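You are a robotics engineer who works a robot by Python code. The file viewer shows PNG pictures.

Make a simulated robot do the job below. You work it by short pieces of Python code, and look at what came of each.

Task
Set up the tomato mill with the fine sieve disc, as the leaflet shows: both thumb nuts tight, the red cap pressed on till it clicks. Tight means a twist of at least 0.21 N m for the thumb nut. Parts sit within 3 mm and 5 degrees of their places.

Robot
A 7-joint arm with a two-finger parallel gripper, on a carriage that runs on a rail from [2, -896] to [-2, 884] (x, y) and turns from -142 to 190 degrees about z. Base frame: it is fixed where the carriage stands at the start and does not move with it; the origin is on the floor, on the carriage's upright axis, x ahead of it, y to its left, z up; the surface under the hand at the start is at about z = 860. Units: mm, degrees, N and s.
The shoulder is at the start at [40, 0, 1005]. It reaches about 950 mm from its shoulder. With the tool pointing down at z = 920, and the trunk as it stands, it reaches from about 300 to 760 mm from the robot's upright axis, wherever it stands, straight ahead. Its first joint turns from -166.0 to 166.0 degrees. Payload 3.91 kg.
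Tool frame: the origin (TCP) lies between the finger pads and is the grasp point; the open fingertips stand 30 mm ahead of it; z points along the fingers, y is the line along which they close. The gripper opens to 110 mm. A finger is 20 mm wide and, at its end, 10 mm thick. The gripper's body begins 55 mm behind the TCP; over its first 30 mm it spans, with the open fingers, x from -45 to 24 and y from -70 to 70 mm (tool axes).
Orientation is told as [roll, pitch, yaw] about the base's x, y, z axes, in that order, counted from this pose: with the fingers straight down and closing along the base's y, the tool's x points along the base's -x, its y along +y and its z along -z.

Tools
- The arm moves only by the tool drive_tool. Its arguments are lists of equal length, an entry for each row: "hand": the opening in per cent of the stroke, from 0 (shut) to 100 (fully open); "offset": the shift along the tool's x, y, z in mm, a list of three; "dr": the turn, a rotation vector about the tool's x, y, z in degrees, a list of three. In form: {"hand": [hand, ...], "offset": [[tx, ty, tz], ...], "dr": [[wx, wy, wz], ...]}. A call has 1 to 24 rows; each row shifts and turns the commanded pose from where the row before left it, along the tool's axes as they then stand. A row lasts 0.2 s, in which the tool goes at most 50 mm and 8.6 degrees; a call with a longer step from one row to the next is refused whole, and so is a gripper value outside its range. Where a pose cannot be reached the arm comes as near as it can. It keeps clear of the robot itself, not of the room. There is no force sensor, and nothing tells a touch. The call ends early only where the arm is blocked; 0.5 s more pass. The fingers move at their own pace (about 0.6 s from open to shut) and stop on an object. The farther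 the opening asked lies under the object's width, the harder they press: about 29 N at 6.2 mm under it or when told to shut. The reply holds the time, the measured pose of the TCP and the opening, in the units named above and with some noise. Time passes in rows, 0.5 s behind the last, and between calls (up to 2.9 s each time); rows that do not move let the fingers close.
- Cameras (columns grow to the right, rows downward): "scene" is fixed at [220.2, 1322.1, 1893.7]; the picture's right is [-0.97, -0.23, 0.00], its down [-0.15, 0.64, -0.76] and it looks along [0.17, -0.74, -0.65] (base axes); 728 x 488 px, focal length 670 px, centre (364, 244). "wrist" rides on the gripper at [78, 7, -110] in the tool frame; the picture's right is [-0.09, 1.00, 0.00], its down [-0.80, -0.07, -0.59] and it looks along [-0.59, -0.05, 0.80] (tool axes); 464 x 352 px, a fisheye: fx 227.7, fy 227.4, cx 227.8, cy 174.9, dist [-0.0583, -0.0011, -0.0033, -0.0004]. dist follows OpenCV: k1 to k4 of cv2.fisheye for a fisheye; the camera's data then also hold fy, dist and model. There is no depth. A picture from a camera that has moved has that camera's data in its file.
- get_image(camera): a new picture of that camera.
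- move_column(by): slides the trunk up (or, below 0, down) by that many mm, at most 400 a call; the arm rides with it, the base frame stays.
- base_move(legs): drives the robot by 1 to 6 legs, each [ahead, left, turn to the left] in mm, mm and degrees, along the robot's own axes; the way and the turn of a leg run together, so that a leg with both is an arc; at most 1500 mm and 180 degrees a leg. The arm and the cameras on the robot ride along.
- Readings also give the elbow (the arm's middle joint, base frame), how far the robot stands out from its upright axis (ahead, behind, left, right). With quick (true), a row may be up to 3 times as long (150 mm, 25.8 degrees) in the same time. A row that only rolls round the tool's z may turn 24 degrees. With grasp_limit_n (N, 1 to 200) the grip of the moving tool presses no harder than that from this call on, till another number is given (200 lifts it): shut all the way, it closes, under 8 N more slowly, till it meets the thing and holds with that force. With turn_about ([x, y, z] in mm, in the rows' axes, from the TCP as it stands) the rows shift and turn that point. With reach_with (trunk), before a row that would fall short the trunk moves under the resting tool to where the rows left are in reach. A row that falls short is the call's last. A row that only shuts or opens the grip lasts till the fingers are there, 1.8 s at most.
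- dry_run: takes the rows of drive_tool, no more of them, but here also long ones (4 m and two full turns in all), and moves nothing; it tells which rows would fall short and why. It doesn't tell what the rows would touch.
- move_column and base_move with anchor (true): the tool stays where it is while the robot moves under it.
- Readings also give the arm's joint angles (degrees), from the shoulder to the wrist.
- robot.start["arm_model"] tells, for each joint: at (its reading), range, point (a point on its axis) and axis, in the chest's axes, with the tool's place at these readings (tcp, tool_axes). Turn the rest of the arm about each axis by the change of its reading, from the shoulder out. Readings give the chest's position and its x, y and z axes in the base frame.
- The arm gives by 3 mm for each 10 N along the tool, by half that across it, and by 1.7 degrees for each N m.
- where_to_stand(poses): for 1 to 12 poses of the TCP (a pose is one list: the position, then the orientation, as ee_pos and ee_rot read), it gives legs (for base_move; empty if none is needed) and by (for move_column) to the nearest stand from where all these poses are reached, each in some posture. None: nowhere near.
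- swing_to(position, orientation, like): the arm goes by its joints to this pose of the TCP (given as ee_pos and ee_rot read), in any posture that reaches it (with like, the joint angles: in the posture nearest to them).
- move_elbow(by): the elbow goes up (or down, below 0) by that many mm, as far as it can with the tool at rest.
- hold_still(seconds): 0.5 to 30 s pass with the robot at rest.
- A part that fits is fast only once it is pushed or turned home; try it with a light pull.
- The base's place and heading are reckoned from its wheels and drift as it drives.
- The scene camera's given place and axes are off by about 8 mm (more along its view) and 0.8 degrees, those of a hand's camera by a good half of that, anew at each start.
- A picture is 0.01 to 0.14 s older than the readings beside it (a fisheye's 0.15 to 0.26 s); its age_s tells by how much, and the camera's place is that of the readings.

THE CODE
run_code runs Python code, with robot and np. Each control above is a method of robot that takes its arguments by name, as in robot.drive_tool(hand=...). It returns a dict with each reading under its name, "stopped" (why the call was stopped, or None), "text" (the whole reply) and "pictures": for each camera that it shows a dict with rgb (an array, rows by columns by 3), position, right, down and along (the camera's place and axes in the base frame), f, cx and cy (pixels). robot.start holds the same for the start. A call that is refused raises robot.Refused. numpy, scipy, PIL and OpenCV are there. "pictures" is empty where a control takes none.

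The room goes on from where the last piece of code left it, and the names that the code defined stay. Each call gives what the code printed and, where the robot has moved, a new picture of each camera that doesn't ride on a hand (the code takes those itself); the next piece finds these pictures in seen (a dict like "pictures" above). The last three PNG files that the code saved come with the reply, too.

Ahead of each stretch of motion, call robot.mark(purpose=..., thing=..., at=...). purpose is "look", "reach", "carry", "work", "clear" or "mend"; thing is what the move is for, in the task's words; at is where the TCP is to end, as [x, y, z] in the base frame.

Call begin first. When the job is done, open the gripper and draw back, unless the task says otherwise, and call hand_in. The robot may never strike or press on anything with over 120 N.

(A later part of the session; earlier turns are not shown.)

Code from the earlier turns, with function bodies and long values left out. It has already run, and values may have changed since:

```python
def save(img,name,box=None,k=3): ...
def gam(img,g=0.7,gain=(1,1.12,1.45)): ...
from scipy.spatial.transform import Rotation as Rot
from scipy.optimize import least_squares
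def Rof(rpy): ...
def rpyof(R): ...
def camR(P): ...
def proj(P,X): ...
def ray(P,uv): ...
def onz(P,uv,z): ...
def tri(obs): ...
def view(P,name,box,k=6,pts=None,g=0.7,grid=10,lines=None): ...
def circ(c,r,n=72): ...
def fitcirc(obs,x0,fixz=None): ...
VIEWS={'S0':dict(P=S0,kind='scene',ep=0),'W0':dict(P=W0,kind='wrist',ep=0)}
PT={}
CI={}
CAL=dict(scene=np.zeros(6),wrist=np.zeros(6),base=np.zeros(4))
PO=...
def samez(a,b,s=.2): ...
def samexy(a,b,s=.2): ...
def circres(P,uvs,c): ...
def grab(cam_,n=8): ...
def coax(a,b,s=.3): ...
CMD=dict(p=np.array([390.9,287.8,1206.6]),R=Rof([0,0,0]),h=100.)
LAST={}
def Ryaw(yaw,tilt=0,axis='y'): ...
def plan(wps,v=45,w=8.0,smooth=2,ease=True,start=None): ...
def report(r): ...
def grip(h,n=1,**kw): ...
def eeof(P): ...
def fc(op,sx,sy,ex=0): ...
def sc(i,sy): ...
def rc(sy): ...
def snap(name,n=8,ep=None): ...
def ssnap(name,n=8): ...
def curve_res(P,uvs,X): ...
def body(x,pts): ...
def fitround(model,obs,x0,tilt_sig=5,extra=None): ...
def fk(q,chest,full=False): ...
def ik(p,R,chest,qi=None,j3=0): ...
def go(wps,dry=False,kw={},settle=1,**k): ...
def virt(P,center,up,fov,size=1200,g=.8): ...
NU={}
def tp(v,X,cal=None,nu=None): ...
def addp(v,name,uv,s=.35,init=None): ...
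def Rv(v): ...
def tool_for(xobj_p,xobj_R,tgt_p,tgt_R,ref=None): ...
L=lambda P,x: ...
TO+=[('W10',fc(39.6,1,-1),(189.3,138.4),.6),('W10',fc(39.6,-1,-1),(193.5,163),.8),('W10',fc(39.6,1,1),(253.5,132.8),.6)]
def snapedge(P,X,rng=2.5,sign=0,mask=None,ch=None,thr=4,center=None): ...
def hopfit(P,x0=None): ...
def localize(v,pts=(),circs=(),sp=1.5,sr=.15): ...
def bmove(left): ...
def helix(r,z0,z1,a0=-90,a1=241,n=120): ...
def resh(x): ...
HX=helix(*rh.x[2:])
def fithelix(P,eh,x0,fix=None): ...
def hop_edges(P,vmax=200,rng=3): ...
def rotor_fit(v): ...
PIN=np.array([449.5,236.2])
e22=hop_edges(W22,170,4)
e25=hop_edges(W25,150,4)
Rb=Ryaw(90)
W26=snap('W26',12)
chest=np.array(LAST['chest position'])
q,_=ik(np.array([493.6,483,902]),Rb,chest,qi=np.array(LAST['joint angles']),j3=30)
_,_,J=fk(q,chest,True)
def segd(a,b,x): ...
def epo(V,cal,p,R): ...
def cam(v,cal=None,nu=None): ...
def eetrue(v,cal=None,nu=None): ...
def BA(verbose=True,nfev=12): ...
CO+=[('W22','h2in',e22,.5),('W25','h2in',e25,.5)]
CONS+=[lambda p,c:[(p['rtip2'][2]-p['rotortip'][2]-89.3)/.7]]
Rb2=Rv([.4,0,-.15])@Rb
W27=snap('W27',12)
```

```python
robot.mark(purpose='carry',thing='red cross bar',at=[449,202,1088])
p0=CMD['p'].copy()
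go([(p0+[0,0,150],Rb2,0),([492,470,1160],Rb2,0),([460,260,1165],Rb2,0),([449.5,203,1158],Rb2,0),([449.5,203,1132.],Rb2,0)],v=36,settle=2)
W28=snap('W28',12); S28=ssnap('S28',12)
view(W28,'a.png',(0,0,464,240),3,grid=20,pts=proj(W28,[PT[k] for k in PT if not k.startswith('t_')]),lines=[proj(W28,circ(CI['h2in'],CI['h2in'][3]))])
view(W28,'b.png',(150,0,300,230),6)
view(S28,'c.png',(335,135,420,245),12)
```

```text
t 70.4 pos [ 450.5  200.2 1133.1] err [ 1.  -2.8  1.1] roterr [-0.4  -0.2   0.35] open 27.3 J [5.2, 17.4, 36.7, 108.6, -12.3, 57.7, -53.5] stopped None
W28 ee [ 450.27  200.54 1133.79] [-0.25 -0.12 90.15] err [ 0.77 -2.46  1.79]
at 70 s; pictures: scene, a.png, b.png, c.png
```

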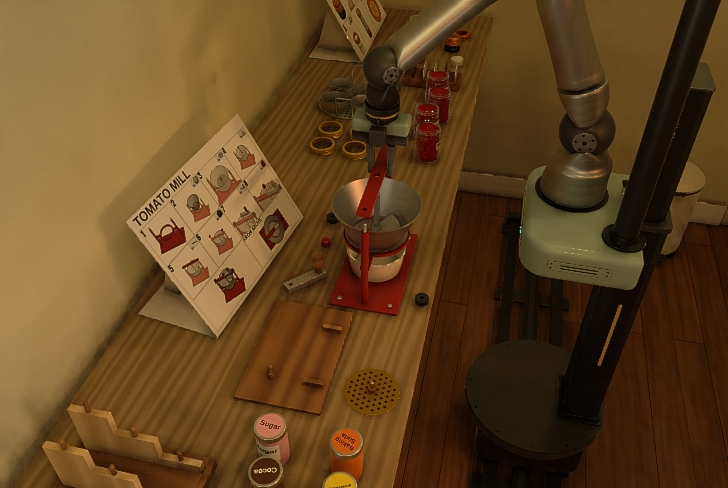

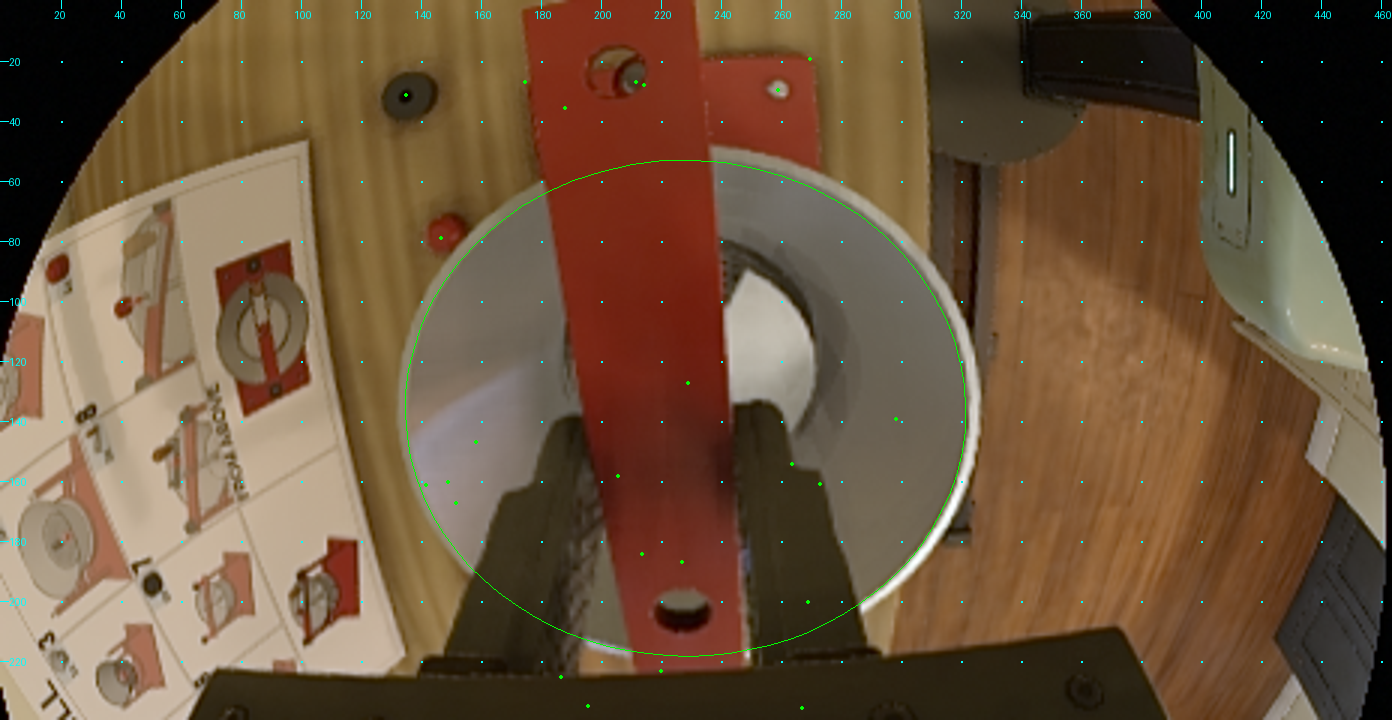

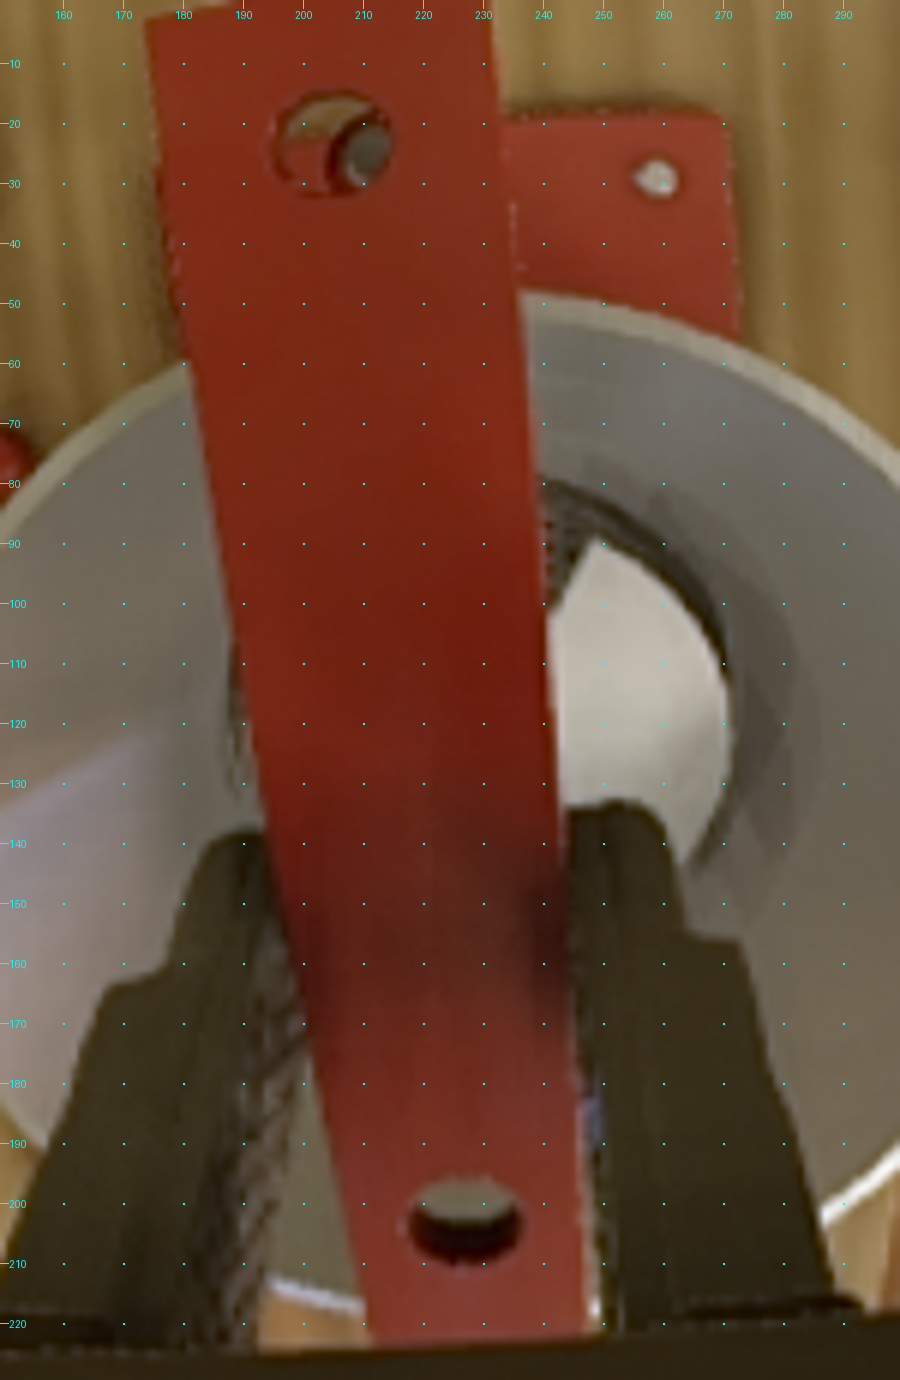

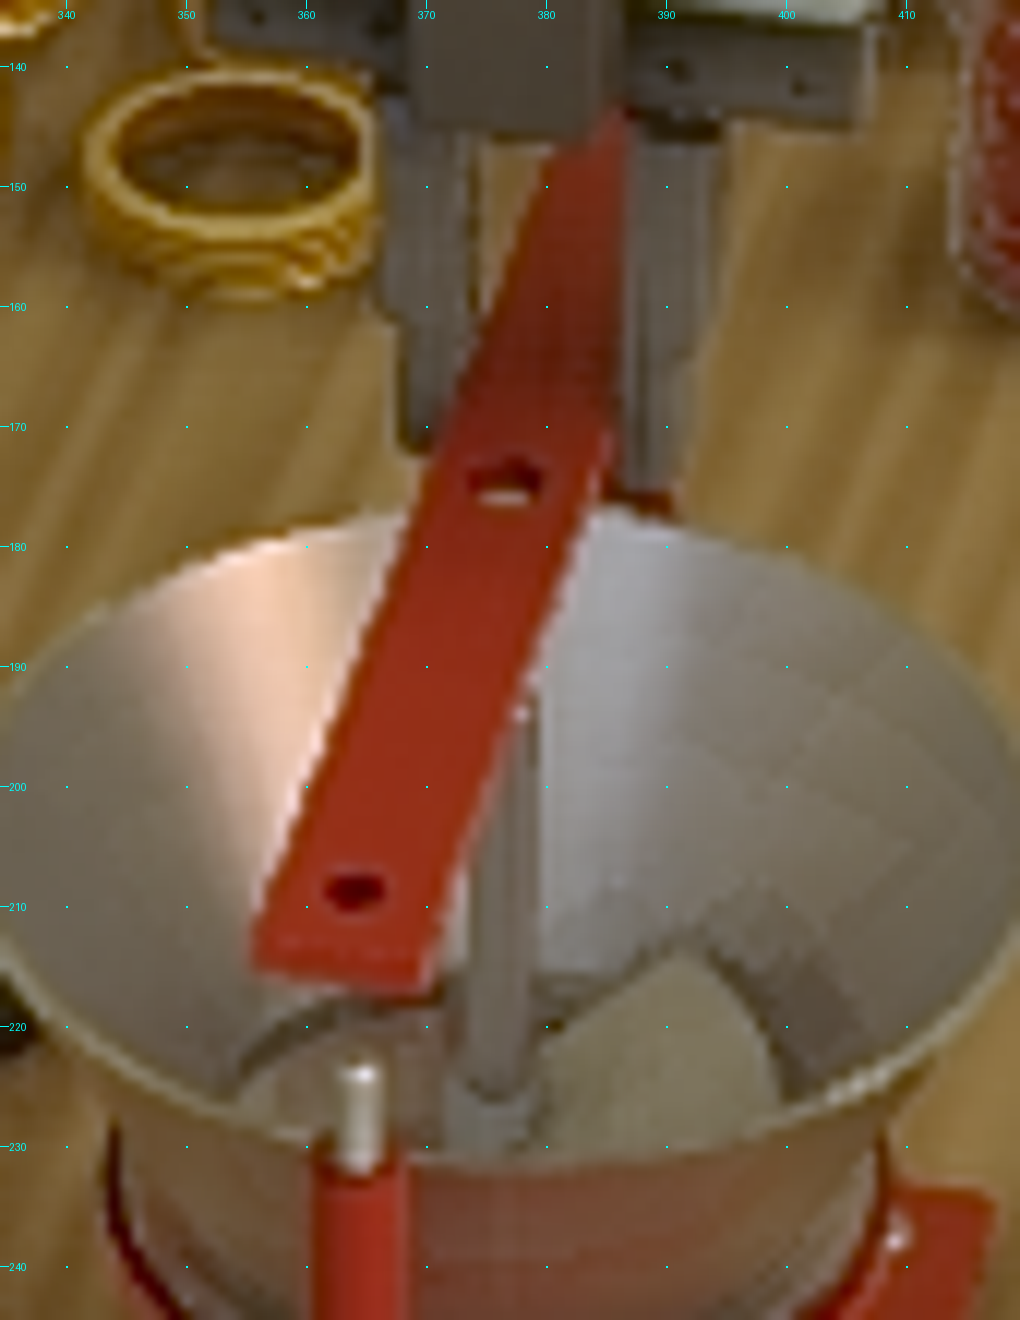

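```python
view(W28,'a.png',(188,8,222,40),28,g=.6)
view(W28,'b.png',(212,190,242,215),28,g=.6)
e28=[u for u in hop_edges(W28,200,4) if not(178<u[0]<240) and not(u[0]<165 and u[1]>180)]
W28=localize('W28',pts=[('nutB',(134.8,31.3),.5),('screw3',(258.8,29),.5)],circs=[('h2in',e28,.4)],sp=2,sr=.15)
p,R=eetrue('W28')
BH=114.9
def barfit(v,sv=None,far=None,x0=None,e=None):
    P=cam(v); p,R=eetrue(v)
    if x0 is None: x0=np.r_[p+R@[-34,0,13],0,0,0.]
    if e is None:
        e1=snapedge(P,body(x0,circ([0,-BH,0],5,25)[:-1]),rng=3,sign=0,ch=(1,-.8,-.2),thr=2)
        e2=snapedge(P,body(x0,circ([0,0,0],7,25)[:-1]),rng=3,sign=1,ch=(1,-.8,-.2),thr=2)
        ys=np.linspace(-122,8,27)
        sides=[snapedge(P,body(x0,np.c_[np.full(27,s*14.),ys,np.zeros(27)]),rng=3,sign=-1,ch=(1,-1.3,0),thr=2,center=(215,110),mask=lambda a:not(130<a[1]<185)) for s in(-1,1)]
        e=(e1,e2,sides)
    e1,e2,sides=e
    def res(x):
        o=[curve_res(P,e1,body(x,circ([0,-BH,0],x[6])))/.4,curve_res(P,e2,body(x,circ([0,0,0],x[7])))/.4]
        for s,ee in zip((-1,1),sides): o.append(curve_res(P,ee,body(x,np.c_[np.full(40,s*x[8]),np.linspace(-135,30,40),np.zeros(40)]))/.5)
        if far is not None: o.append((proj(cam(sv),body(x,[[0,BH,0]]))[0]-far)/.4)
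        o.append((x[6:]-[5,7,14])/[.3,.3,.15]); o.append([x[4]/.4,x[3]/1.,(R.T@(x[:3]-p))[2]/.8-13/.8])
        return np.concatenate(o)
    r=least_squares(res,np.r_[x0[:6],5,7,14],loss='soft_l1'); print('bar',r.x,'rms',round(np.std(r.fun),2)); return r.x,e
xb,eb=barfit('W28'); xb,eb=barfit('W28',x0=xb); xb2,_=barfit('W28','S28',np.array([364.0,208.7]),x0=xb,e=eb)
for x in(xb,xb2): H=body(x,[[0,-BH,0],[0,0,0],[0,BH,0]]); print(H, H[:,:2]-np.array([PT['studRtip'],PT['rtip2'],PT['studLtip']])[:,:2])
print('far hole in scene',proj(cam('S28'),body(xb,[[0,BH,0],[0,0,0]])),'stud in scene',proj(cam('S28'),PT['studLtip']),'stud in wrist',proj(W28,PT['studRtip']))
view(W28,'c.png',(150,0,300,230),6,pts=np.vstack([eb[0],eb[1],*eb[2]]))
```

```text
W28 nu [ 1.32  0.69 -0.25 -0.    0.11 -0.12] +- [0.34 0.23 0.27] rms 0.37 ee [ 450.8   201.09 1133.48] ee-cmd [ 1.3  -1.91  1.48]
bar [ 450.58  235.51 1119.72   -0.31   -0.04    0.33    4.94    6.61   13.85] rms 0.75
bar [ 450.58  235.51 1119.71   -0.34   -0.03    0.34    4.94    6.61   13.84] rms 0.71
bar [ 450.57  235.49 1119.73   -0.19   -0.03    0.35    4.95    6.61   13.86] rms 0.71
[[ 451.26  120.62 1120.39]
 [ 450.58  235.51 1119.71]
 [ 449.91  350.41 1119.03]] [[ 1.73 -0.19]
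 [ 0.72 -0.51]
 [ 0.95 -0.2 ]]
[[ 451.28  120.6  1120.12]
 [ 450.57  235.49 1119.73]
 [ 449.87  350.39 1119.35]] [[ 1.75 -0.21]
 [ 0.71 -0.53]
 [ 0.91 -0.22]]
far hole in scene [[363.92 208.93]
 [376.52 174.46]] stud in scene [[364.34 222.52]] stud in wrist [[213.19  25.84]]
at 70 s; pictures: a.png, b.png, c.png
```

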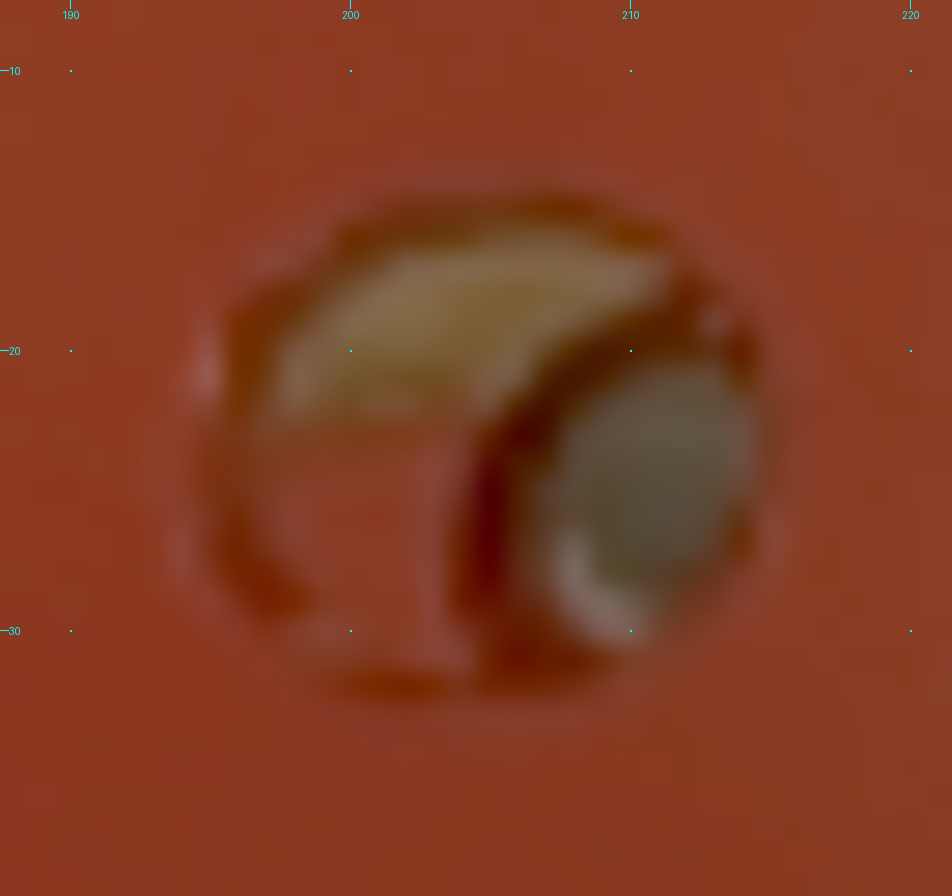

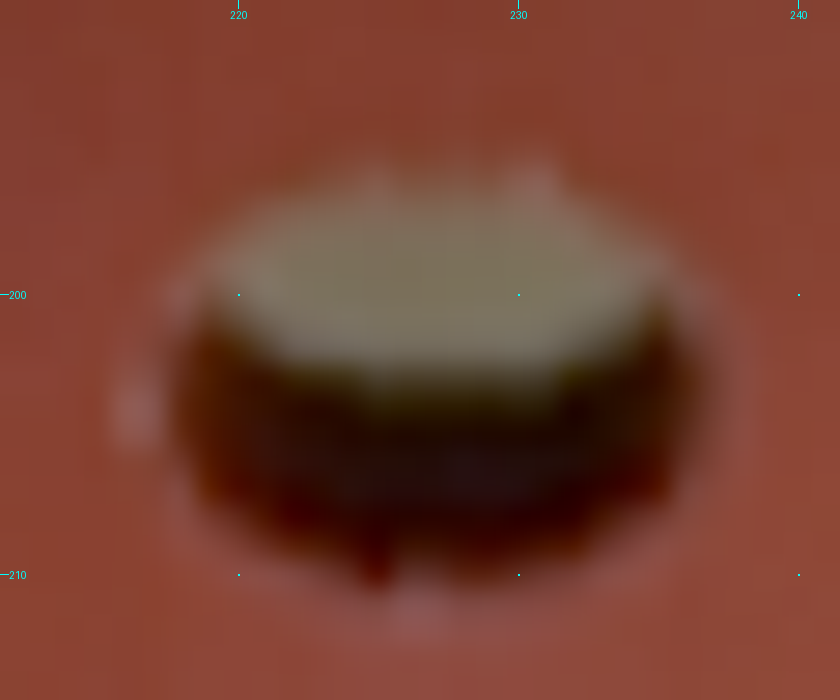

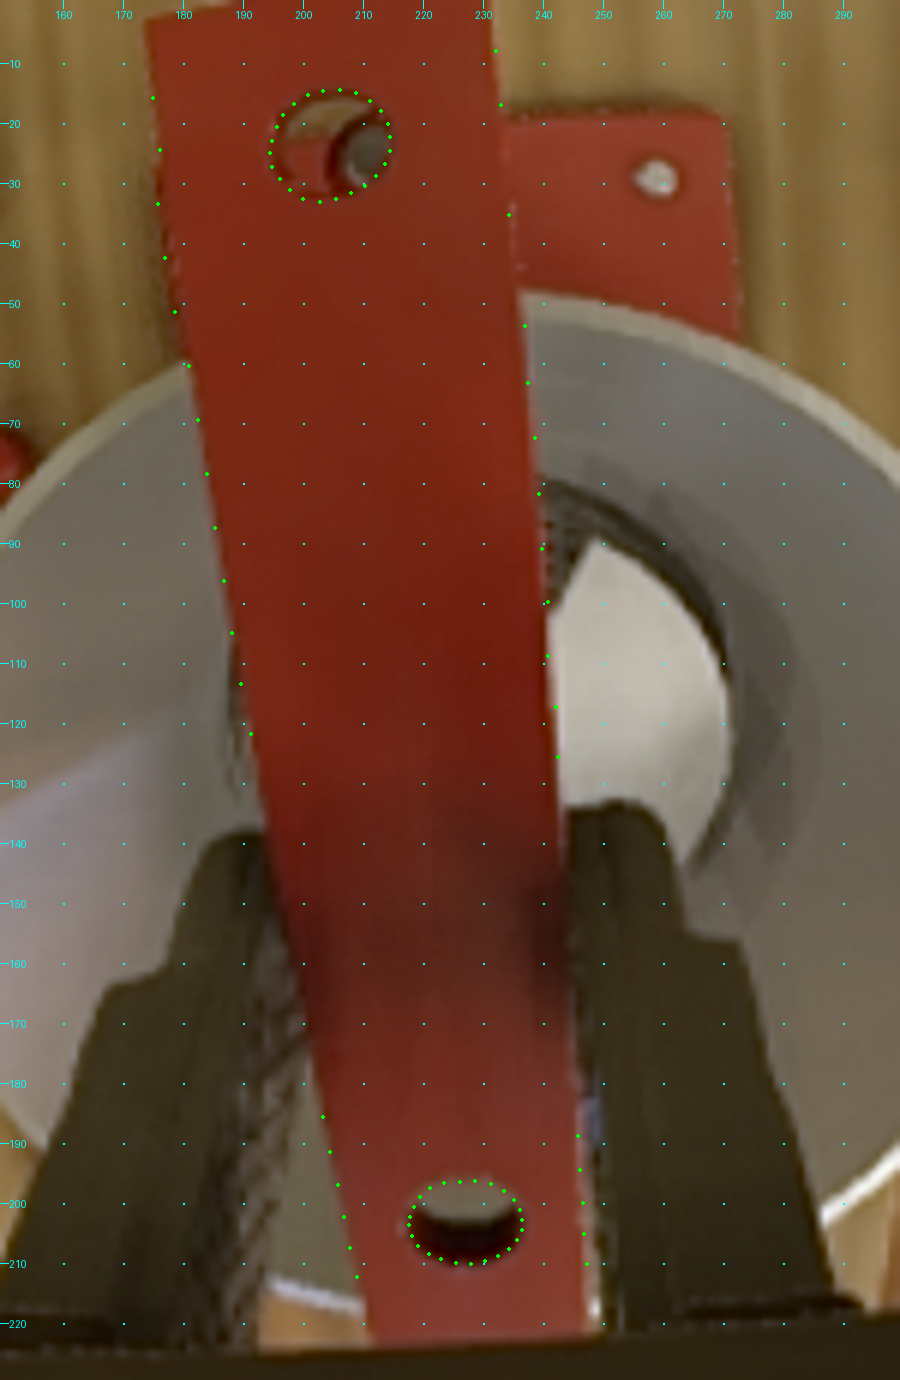

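```python
Rb3=Rv([.2,0,-.08])@Rb2
go([(CMD['p']+[-1.0,0,-9],Rb3,0),(CMD['p']+[-1.0,0,-22.3],Rb3,0)],v=7,settle=2)
W29=snap('W29',12); S29=ssnap('S29',12)
e=[u for u in hop_edges(W29,200,4) if not(178<u[0]<240) and not(u[0]<165 and u[1]>180)]
W29=localize('W29',circs=[('h2in',e,.4)],sp=2,sr=.12)
p,R=eetrue('W29'); p8,R8=eetrue('W28')
xb9,_=barfit('W29',x0=np.r_[p+R@R8.T@(xb2[:3]-p8),xb2[3:6]],e=eb)
H=body(xb9,[[0,-BH,0],[0,0,0],[0,BH,0]]); print(H, H[:,:2]-np.array([PT['studRtip'],PT['rtip2'],PT['studLtip']])[:,:2])
view(W29,'a.png',(188,8,222,40),28,g=.6,lines=[proj(W29,circ(PT['studRtip'],3)),proj(W29,circ(np.r_[H[0,:2],1086],3))])
view(W29,'b.png',(150,150,300,230),8,g=.6,pts=proj(W29,PT['rtip2']))
view(S29,'c.png',(345,165,400,245),14,pts=proj(S29,np.vstack([H,PT['studLtip']])))
```

```text
t 71.9 pos [ 450.1  200.2 1111.1] err [ 1.6 -2.8  1.4] roterr [-0.3  -0.1   0.33] open 27.3 J [4.7, 19.2, 36.1, 110.4, -13.3, 54.4, -52.8] stopped None
W29 ee [ 452.37  200.42 1110.57] [-0.17 -0.47 90.12] err [ 3.87 -2.58  0.87]
W29 nu [-1.16  0.1   1.09  0.02 -0.03  0.  ] +- [0.21 0.17 0.27] rms 2.14 ee [ 450.42  200.38 1111.6 ] ee-cmd [ 1.92 -2.62  1.9 ]
bar [ 450.17  234.9  1098.04   -0.05   -0.04    0.41    4.93    6.62   13.83] rms 0.71
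[[ 451.    120.   1098.15]
 [ 450.17  234.9  1098.04]
 [ 449.34  349.8  1097.94]] [[ 1.47 -0.8 ]
 [ 0.31 -1.12]
 [ 0.38 -0.81]]
at 72 s; pictures: scene, a.png, b.png, c.png
```

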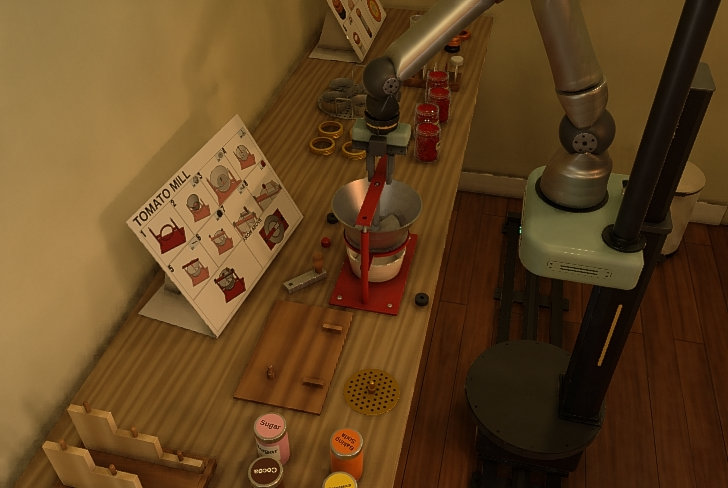

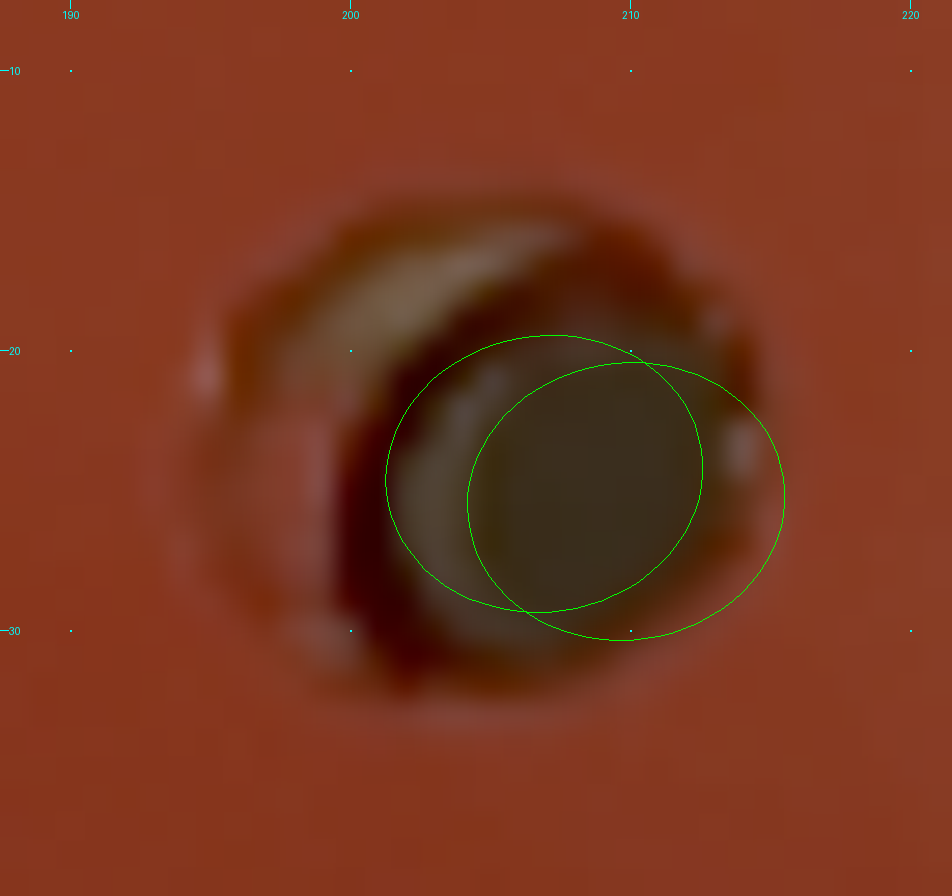

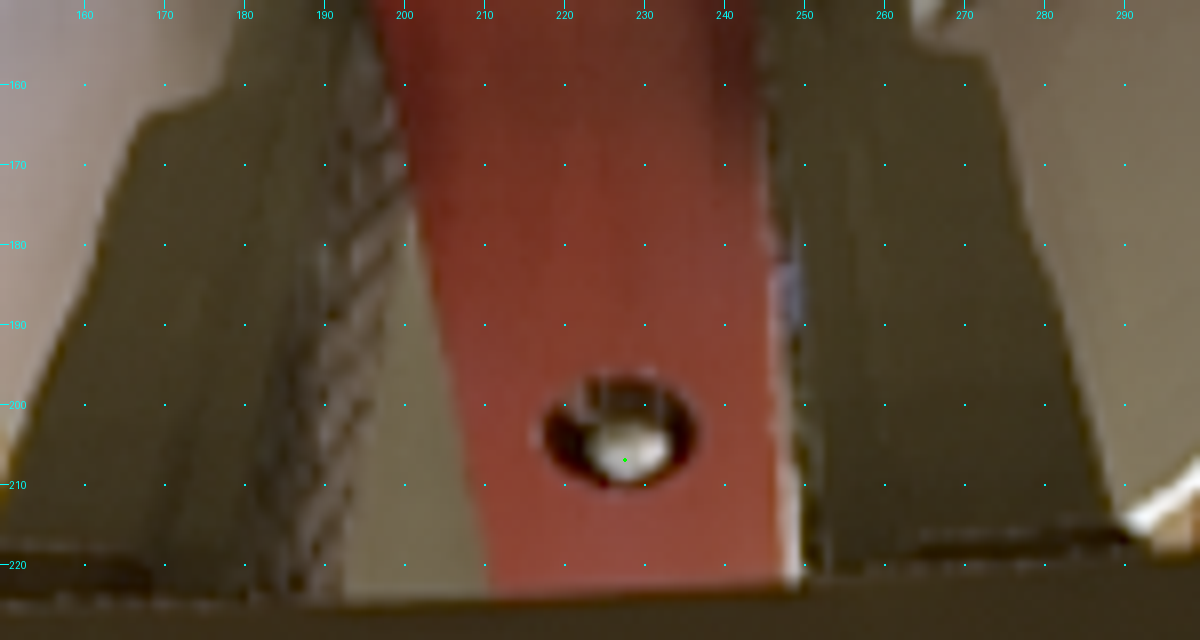

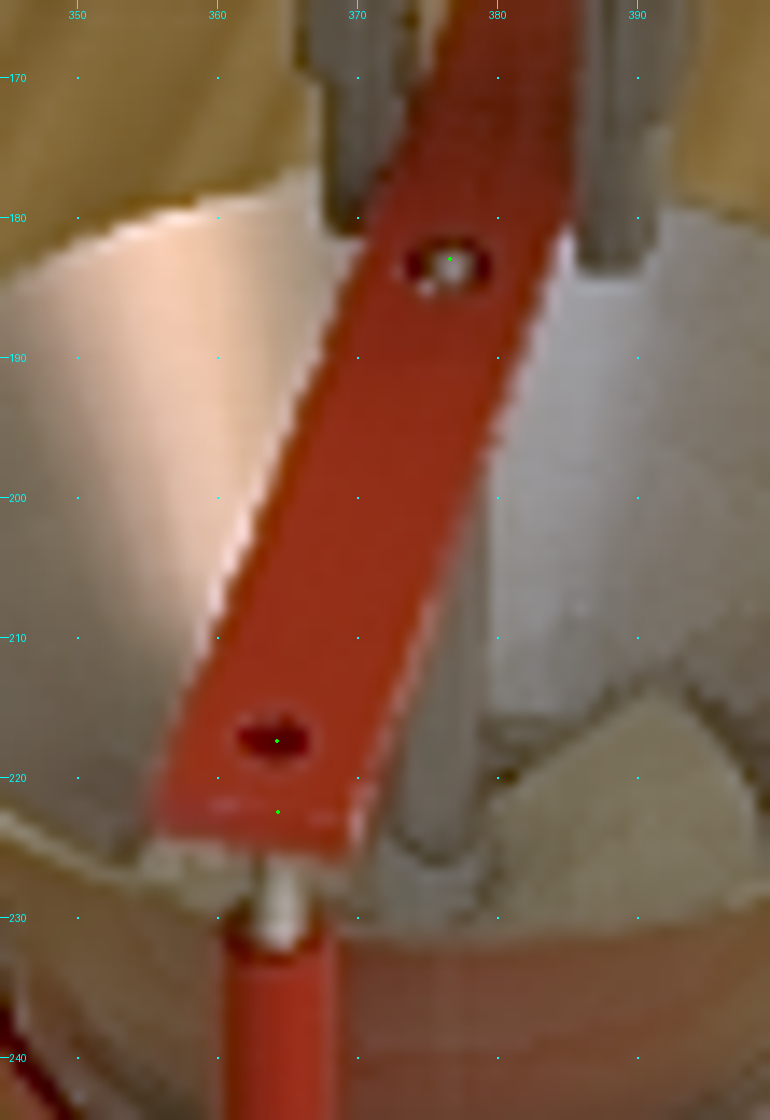

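```python
Rb4=Rv([0,0,-.18])@Rb3
go([(CMD['p']+[-1.1,.5,-1.5],Rb4,0),(CMD['p']+[-1.1,.5,-11],Rb4,0)],v=3,settle=2,smooth=0)
W30=snap('W30',12); S30=ssnap('S30',12)
view(W30,'a.png',(188,8,222,40),20,g=.6,pts=eb[0])
view(W30,'b.png',(150,150,300,230),8,g=.6,pts=eb[1])
view(S30,'c.png',(345,165,400,245),14)
```

```text
t 73.4 pos [ 449.6  202.1 1098.9] err [ 2.2 -1.4  0.2] roterr [-0.3  -0.1   0.51] open 27.3 J [4.1, 20.1, 35.7, 111.2, -14.1, 52.8, -51.8] stopped None
W30 ee [ 450.81  201.89 1099.37] [-0.11 -0.41 89.99] err [ 3.41 -1.61  0.67]
at 73 s; pictures: scene, a.png, b.png, c.png
```

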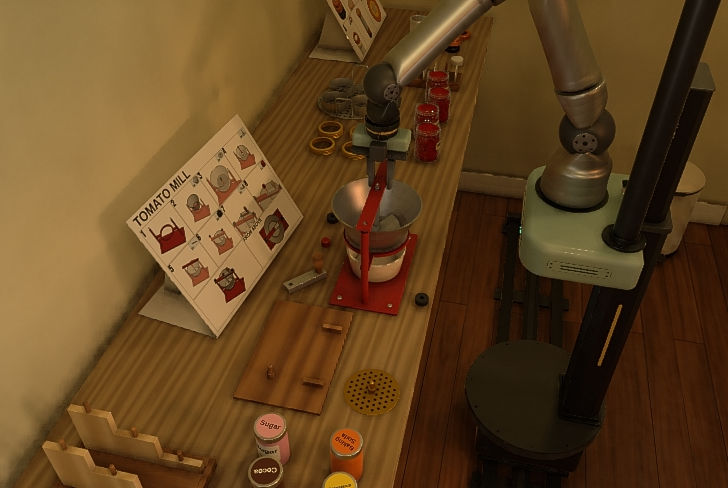

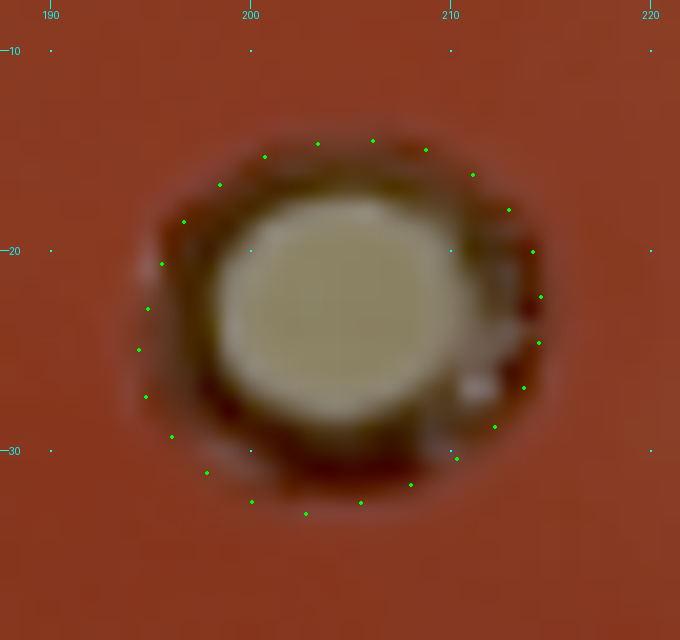

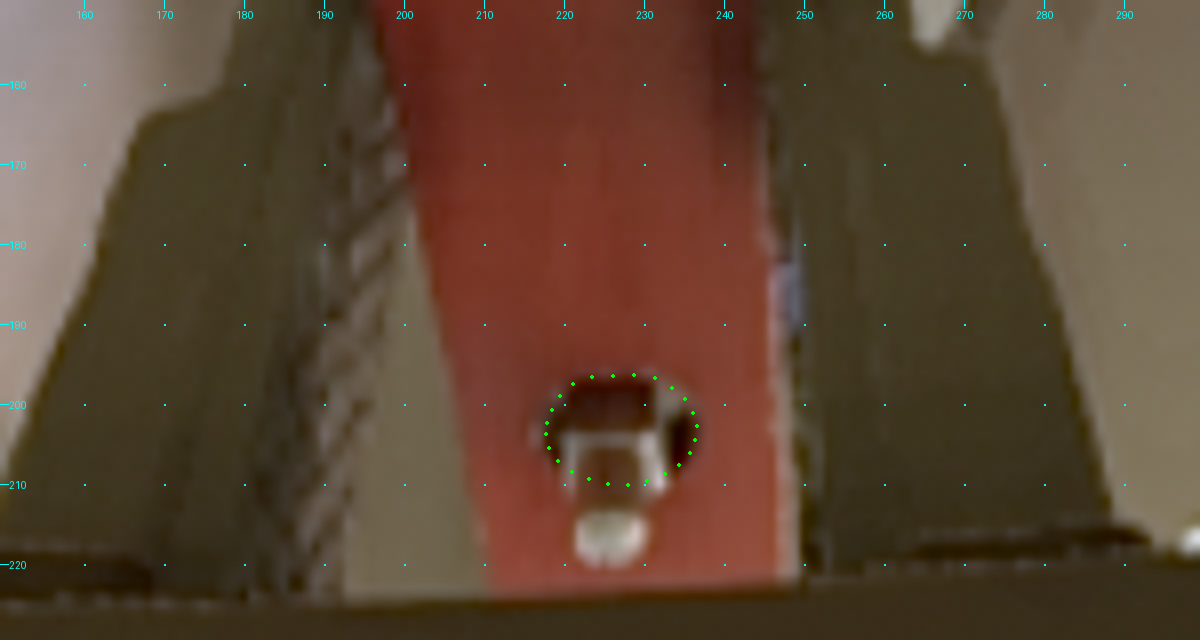

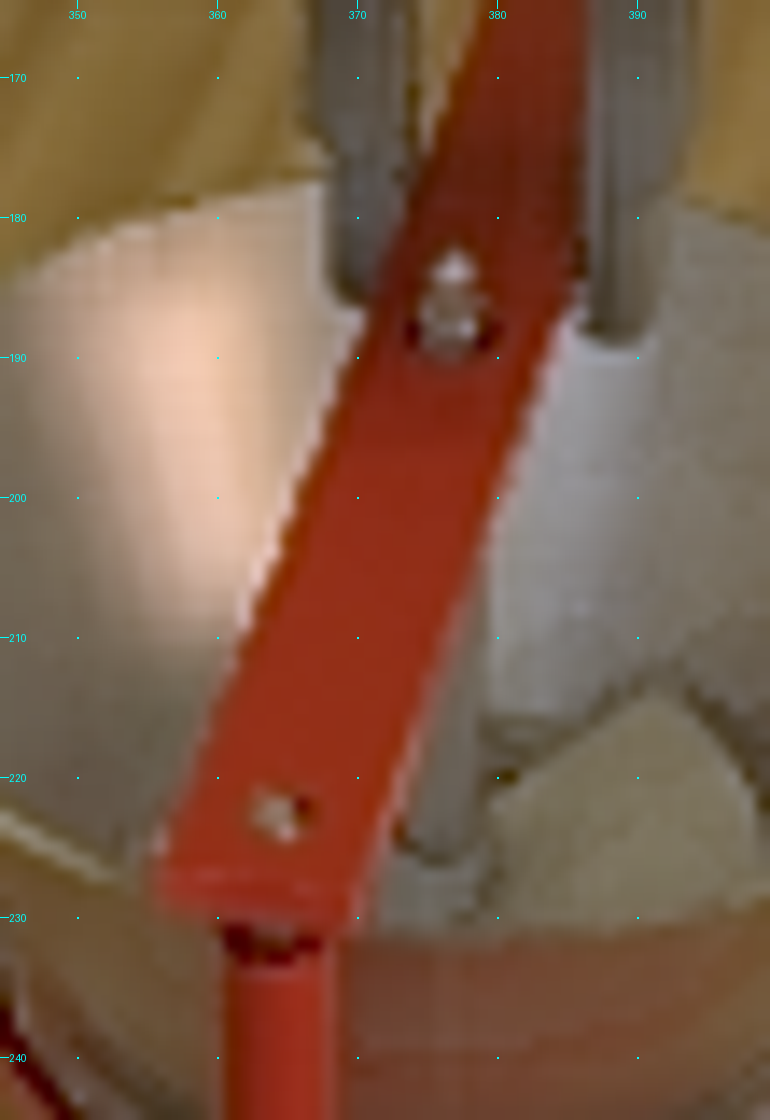

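```python
go([(CMD['p']+[.3,0,-13.8],Rb4,0)],v=4,settle=2)
W31=snap('W31',12); S31=ssnap('S31',12)
e=[u for u in hop_edges(W31,200,4) if not(178<u[0]<240) and not(u[0]<165 and u[1]>180)]
W31=localize('W31',circs=[('h2in',e,.4)],sp=2,sr=.12)
p,R=eetrue('W31'); xb1,_=barfit('W31',x0=np.r_[p+R@R8.T@(xb2[:3]-p8),xb2[3:6]])
view(W31,'a.png',(150,0,300,230),5,g=.6,pts=np.vstack([eb[0],eb[1]]))
view(S31,'c.png',(345,150,410,250),12)
```

```text
t 74.9 pos [ 450.5  201.9 1092.8] err [ 2.8 -1.6  7.9] roterr [ 0.2  -0.4   0.31] open 27.3 J [3.8, 20.6, 35.4, 111.8, -14.6, 51.3, -51.3] stopped None
W31 ee [ 450.65  201.55 1092.71] [-0.62 -0.82 89.96] err [ 2.95 -1.95  7.81]
W31 nu [ 0.09  0.2   0.68  0.    0.03 -0.  ] +- [0.18 0.13 0.21] rms 0.25 ee [ 449.95  201.61 1093.33] ee-cmd [ 2.25 -1.89  8.43]
bar [ 450.    235.93 1082.55    2.29   -0.02   -0.01    5.16    6.91   13.69] rms 1.6
at 75 s; pictures: scene, a.png, c.png
```

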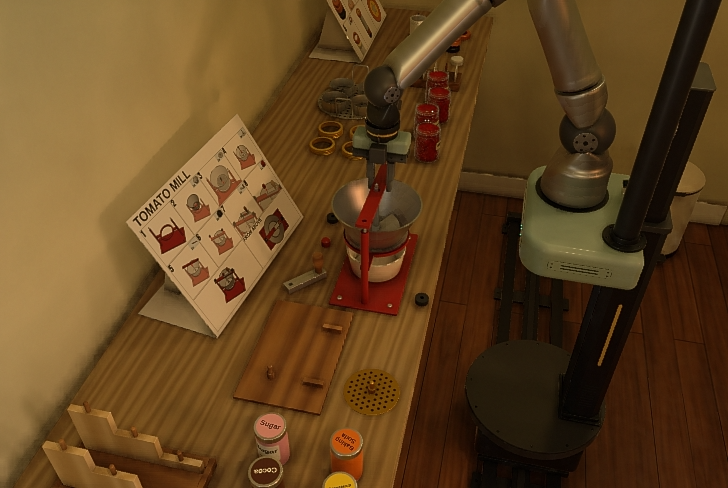

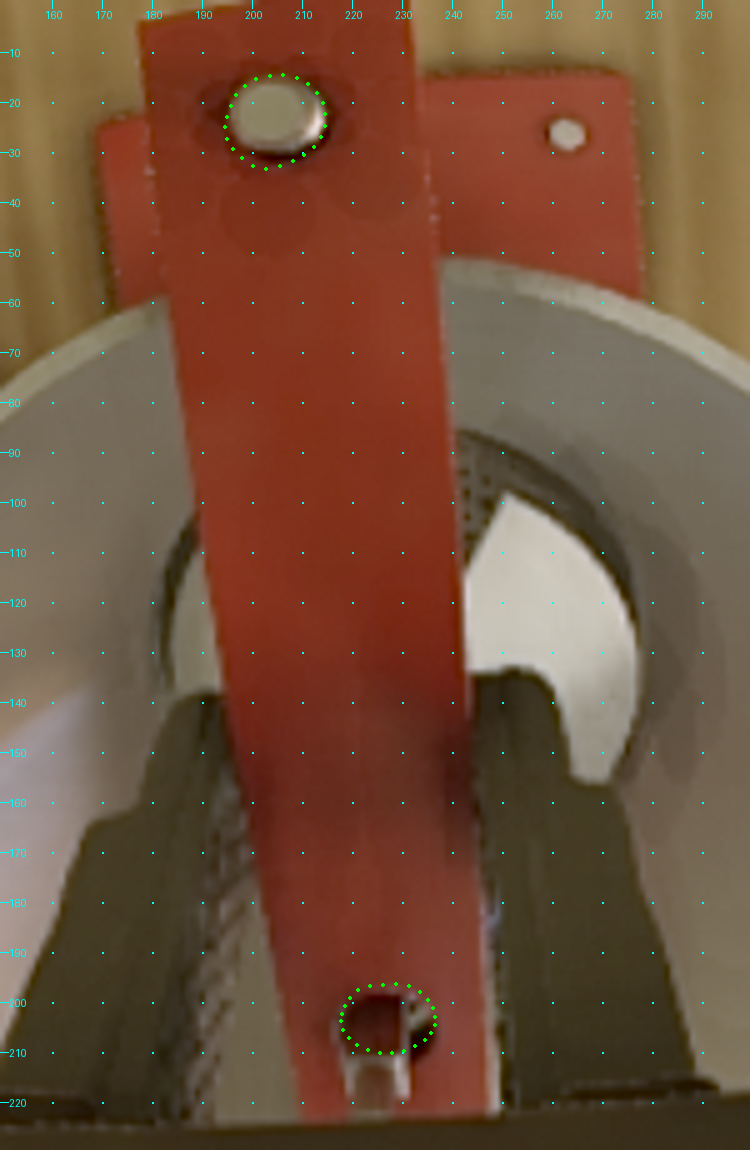

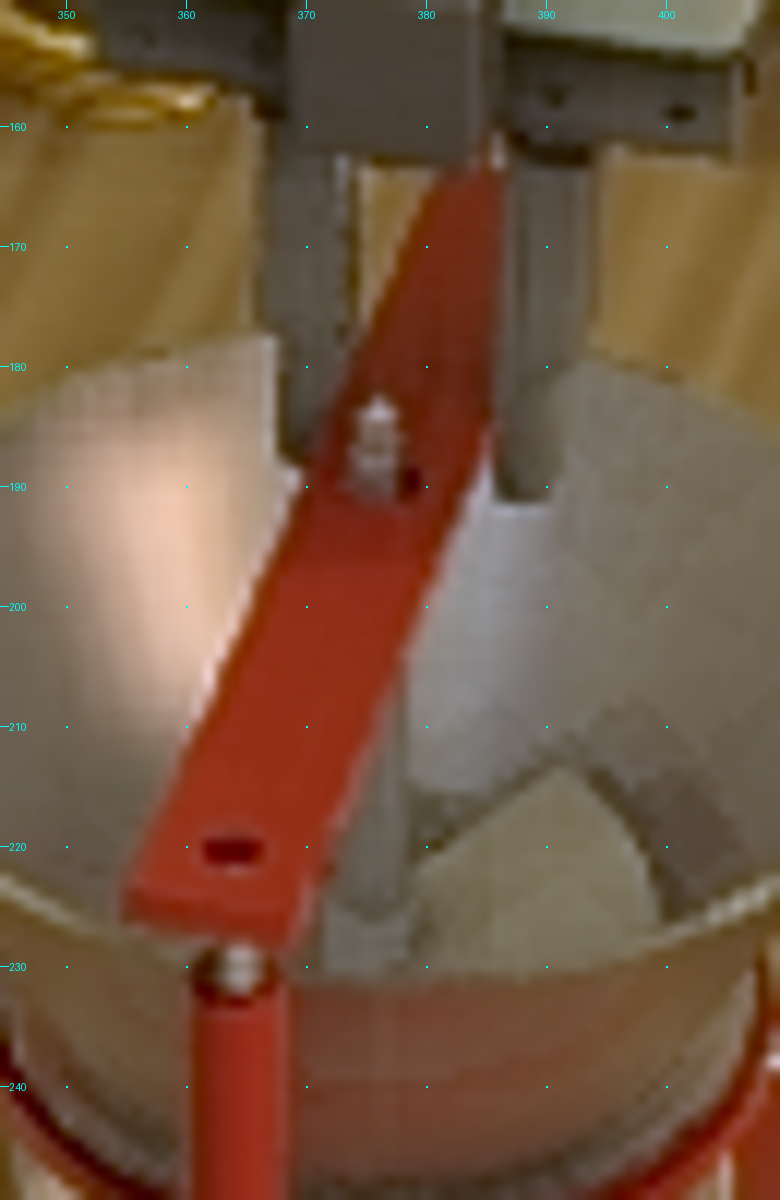

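```python
def barfit(v,sv=None,far=None,x0=None,e=None,zs=.8,ts=1.):
    P=cam(v); p,R=eetrue(v)
    if e is None:
        e1=snapedge(P,body(x0,circ([0,-BH,0],5,25)[:-1]),rng=2,sign=1,ch=(1,-.8,-.2),thr=2)
        e2=snapedge(P,body(x0,circ([0,0,0],6.7,25)[:-1]),rng=2,sign=1,ch=(1,-.8,-.2),thr=2,mask=lambda a:a[1]<207)
        ys=np.linspace(-122,8,27)
        sides=[snapedge(P,body(x0,np.c_[np.full(27,s*14.),ys,np.zeros(27)]),rng=3,sign=-1,ch=(1,-1.3,0),thr=2,center=(215,110),mask=lambda a:60<a[1]<130 or a[1]>185 or a[1]<14) for s in(-1,1)]
        e=(e1,e2,sides)
    e1,e2,sides=e
    def res(x):
        o=[curve_res(P,e1,body(x,circ([0,-BH,0],4.94)))/.5,curve_res(P,e2,body(x,circ([0,0,0],6.62)))/.5]
        for s,ee in zip((-1,1),sides): o.append(curve_res(P,ee,body(x,np.c_[np.full(40,s*13.85),np.linspace(-135,30,40),np.zeros(40)]))/.5)
        if far is not None: o.append((proj(cam(sv),body(x,[[0,BH,0]]))[0]-far)/.2)
        o.append([x[4]/.6,x[3]/10])
        return np.concatenate(o)
    r=least_squares(res,x0[:6],loss='soft_l1'); print('bar',r.x,'rms',round(np.std(r.fun),2)); 
    H=body(r.x,[[0,-BH,0],[0,0,0],[0,BH,0]]); print(np.c_[H,H[:,:2]-np.array([PT['studRtip'],PT['rtip2'],PT['studLtip']])[:,:2]]); return r.x,e
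xb1,e1_=barfit('W31','S31',np.array([363.8,220.3]),x0=xb1[:6]); xb1,e1_=barfit('W31','S31',np.array([363.8,220.3]),x0=xb1)
view(W31,'a.png',(208,188,246,226),24,g=.5,pts=e1_[1])
view(cam('W30'),'b.png',(208,188,246,226),24,g=.5)
view(W31,'c.png',(120,30,350,200),5,lines=[proj(W31,HX+[*PIN,89.3]),proj(W31,circ(CI['h2jun'],CI['h2jun'][3]))])
```

```text
bar [ 450.07  235.69 1082.63    4.08   -0.12   -0.01] rms 1.04
[[ 450.06  121.08 1074.46    0.53    0.28]
 [ 450.07  235.69 1082.63    0.21   -0.33]
 [ 450.08  350.3  1090.81    1.12   -0.31]]
bar [ 450.06  235.71 1082.62    4.14   -0.16   -0.03] rms 0.73
[[ 450.01  121.11 1074.32    0.49    0.31]
 [ 450.06  235.71 1082.62    0.2    -0.31]
 [ 450.11  350.31 1090.92    1.15   -0.3 ]]
at 75 s; pictures: a.png, b.png, c.png
```

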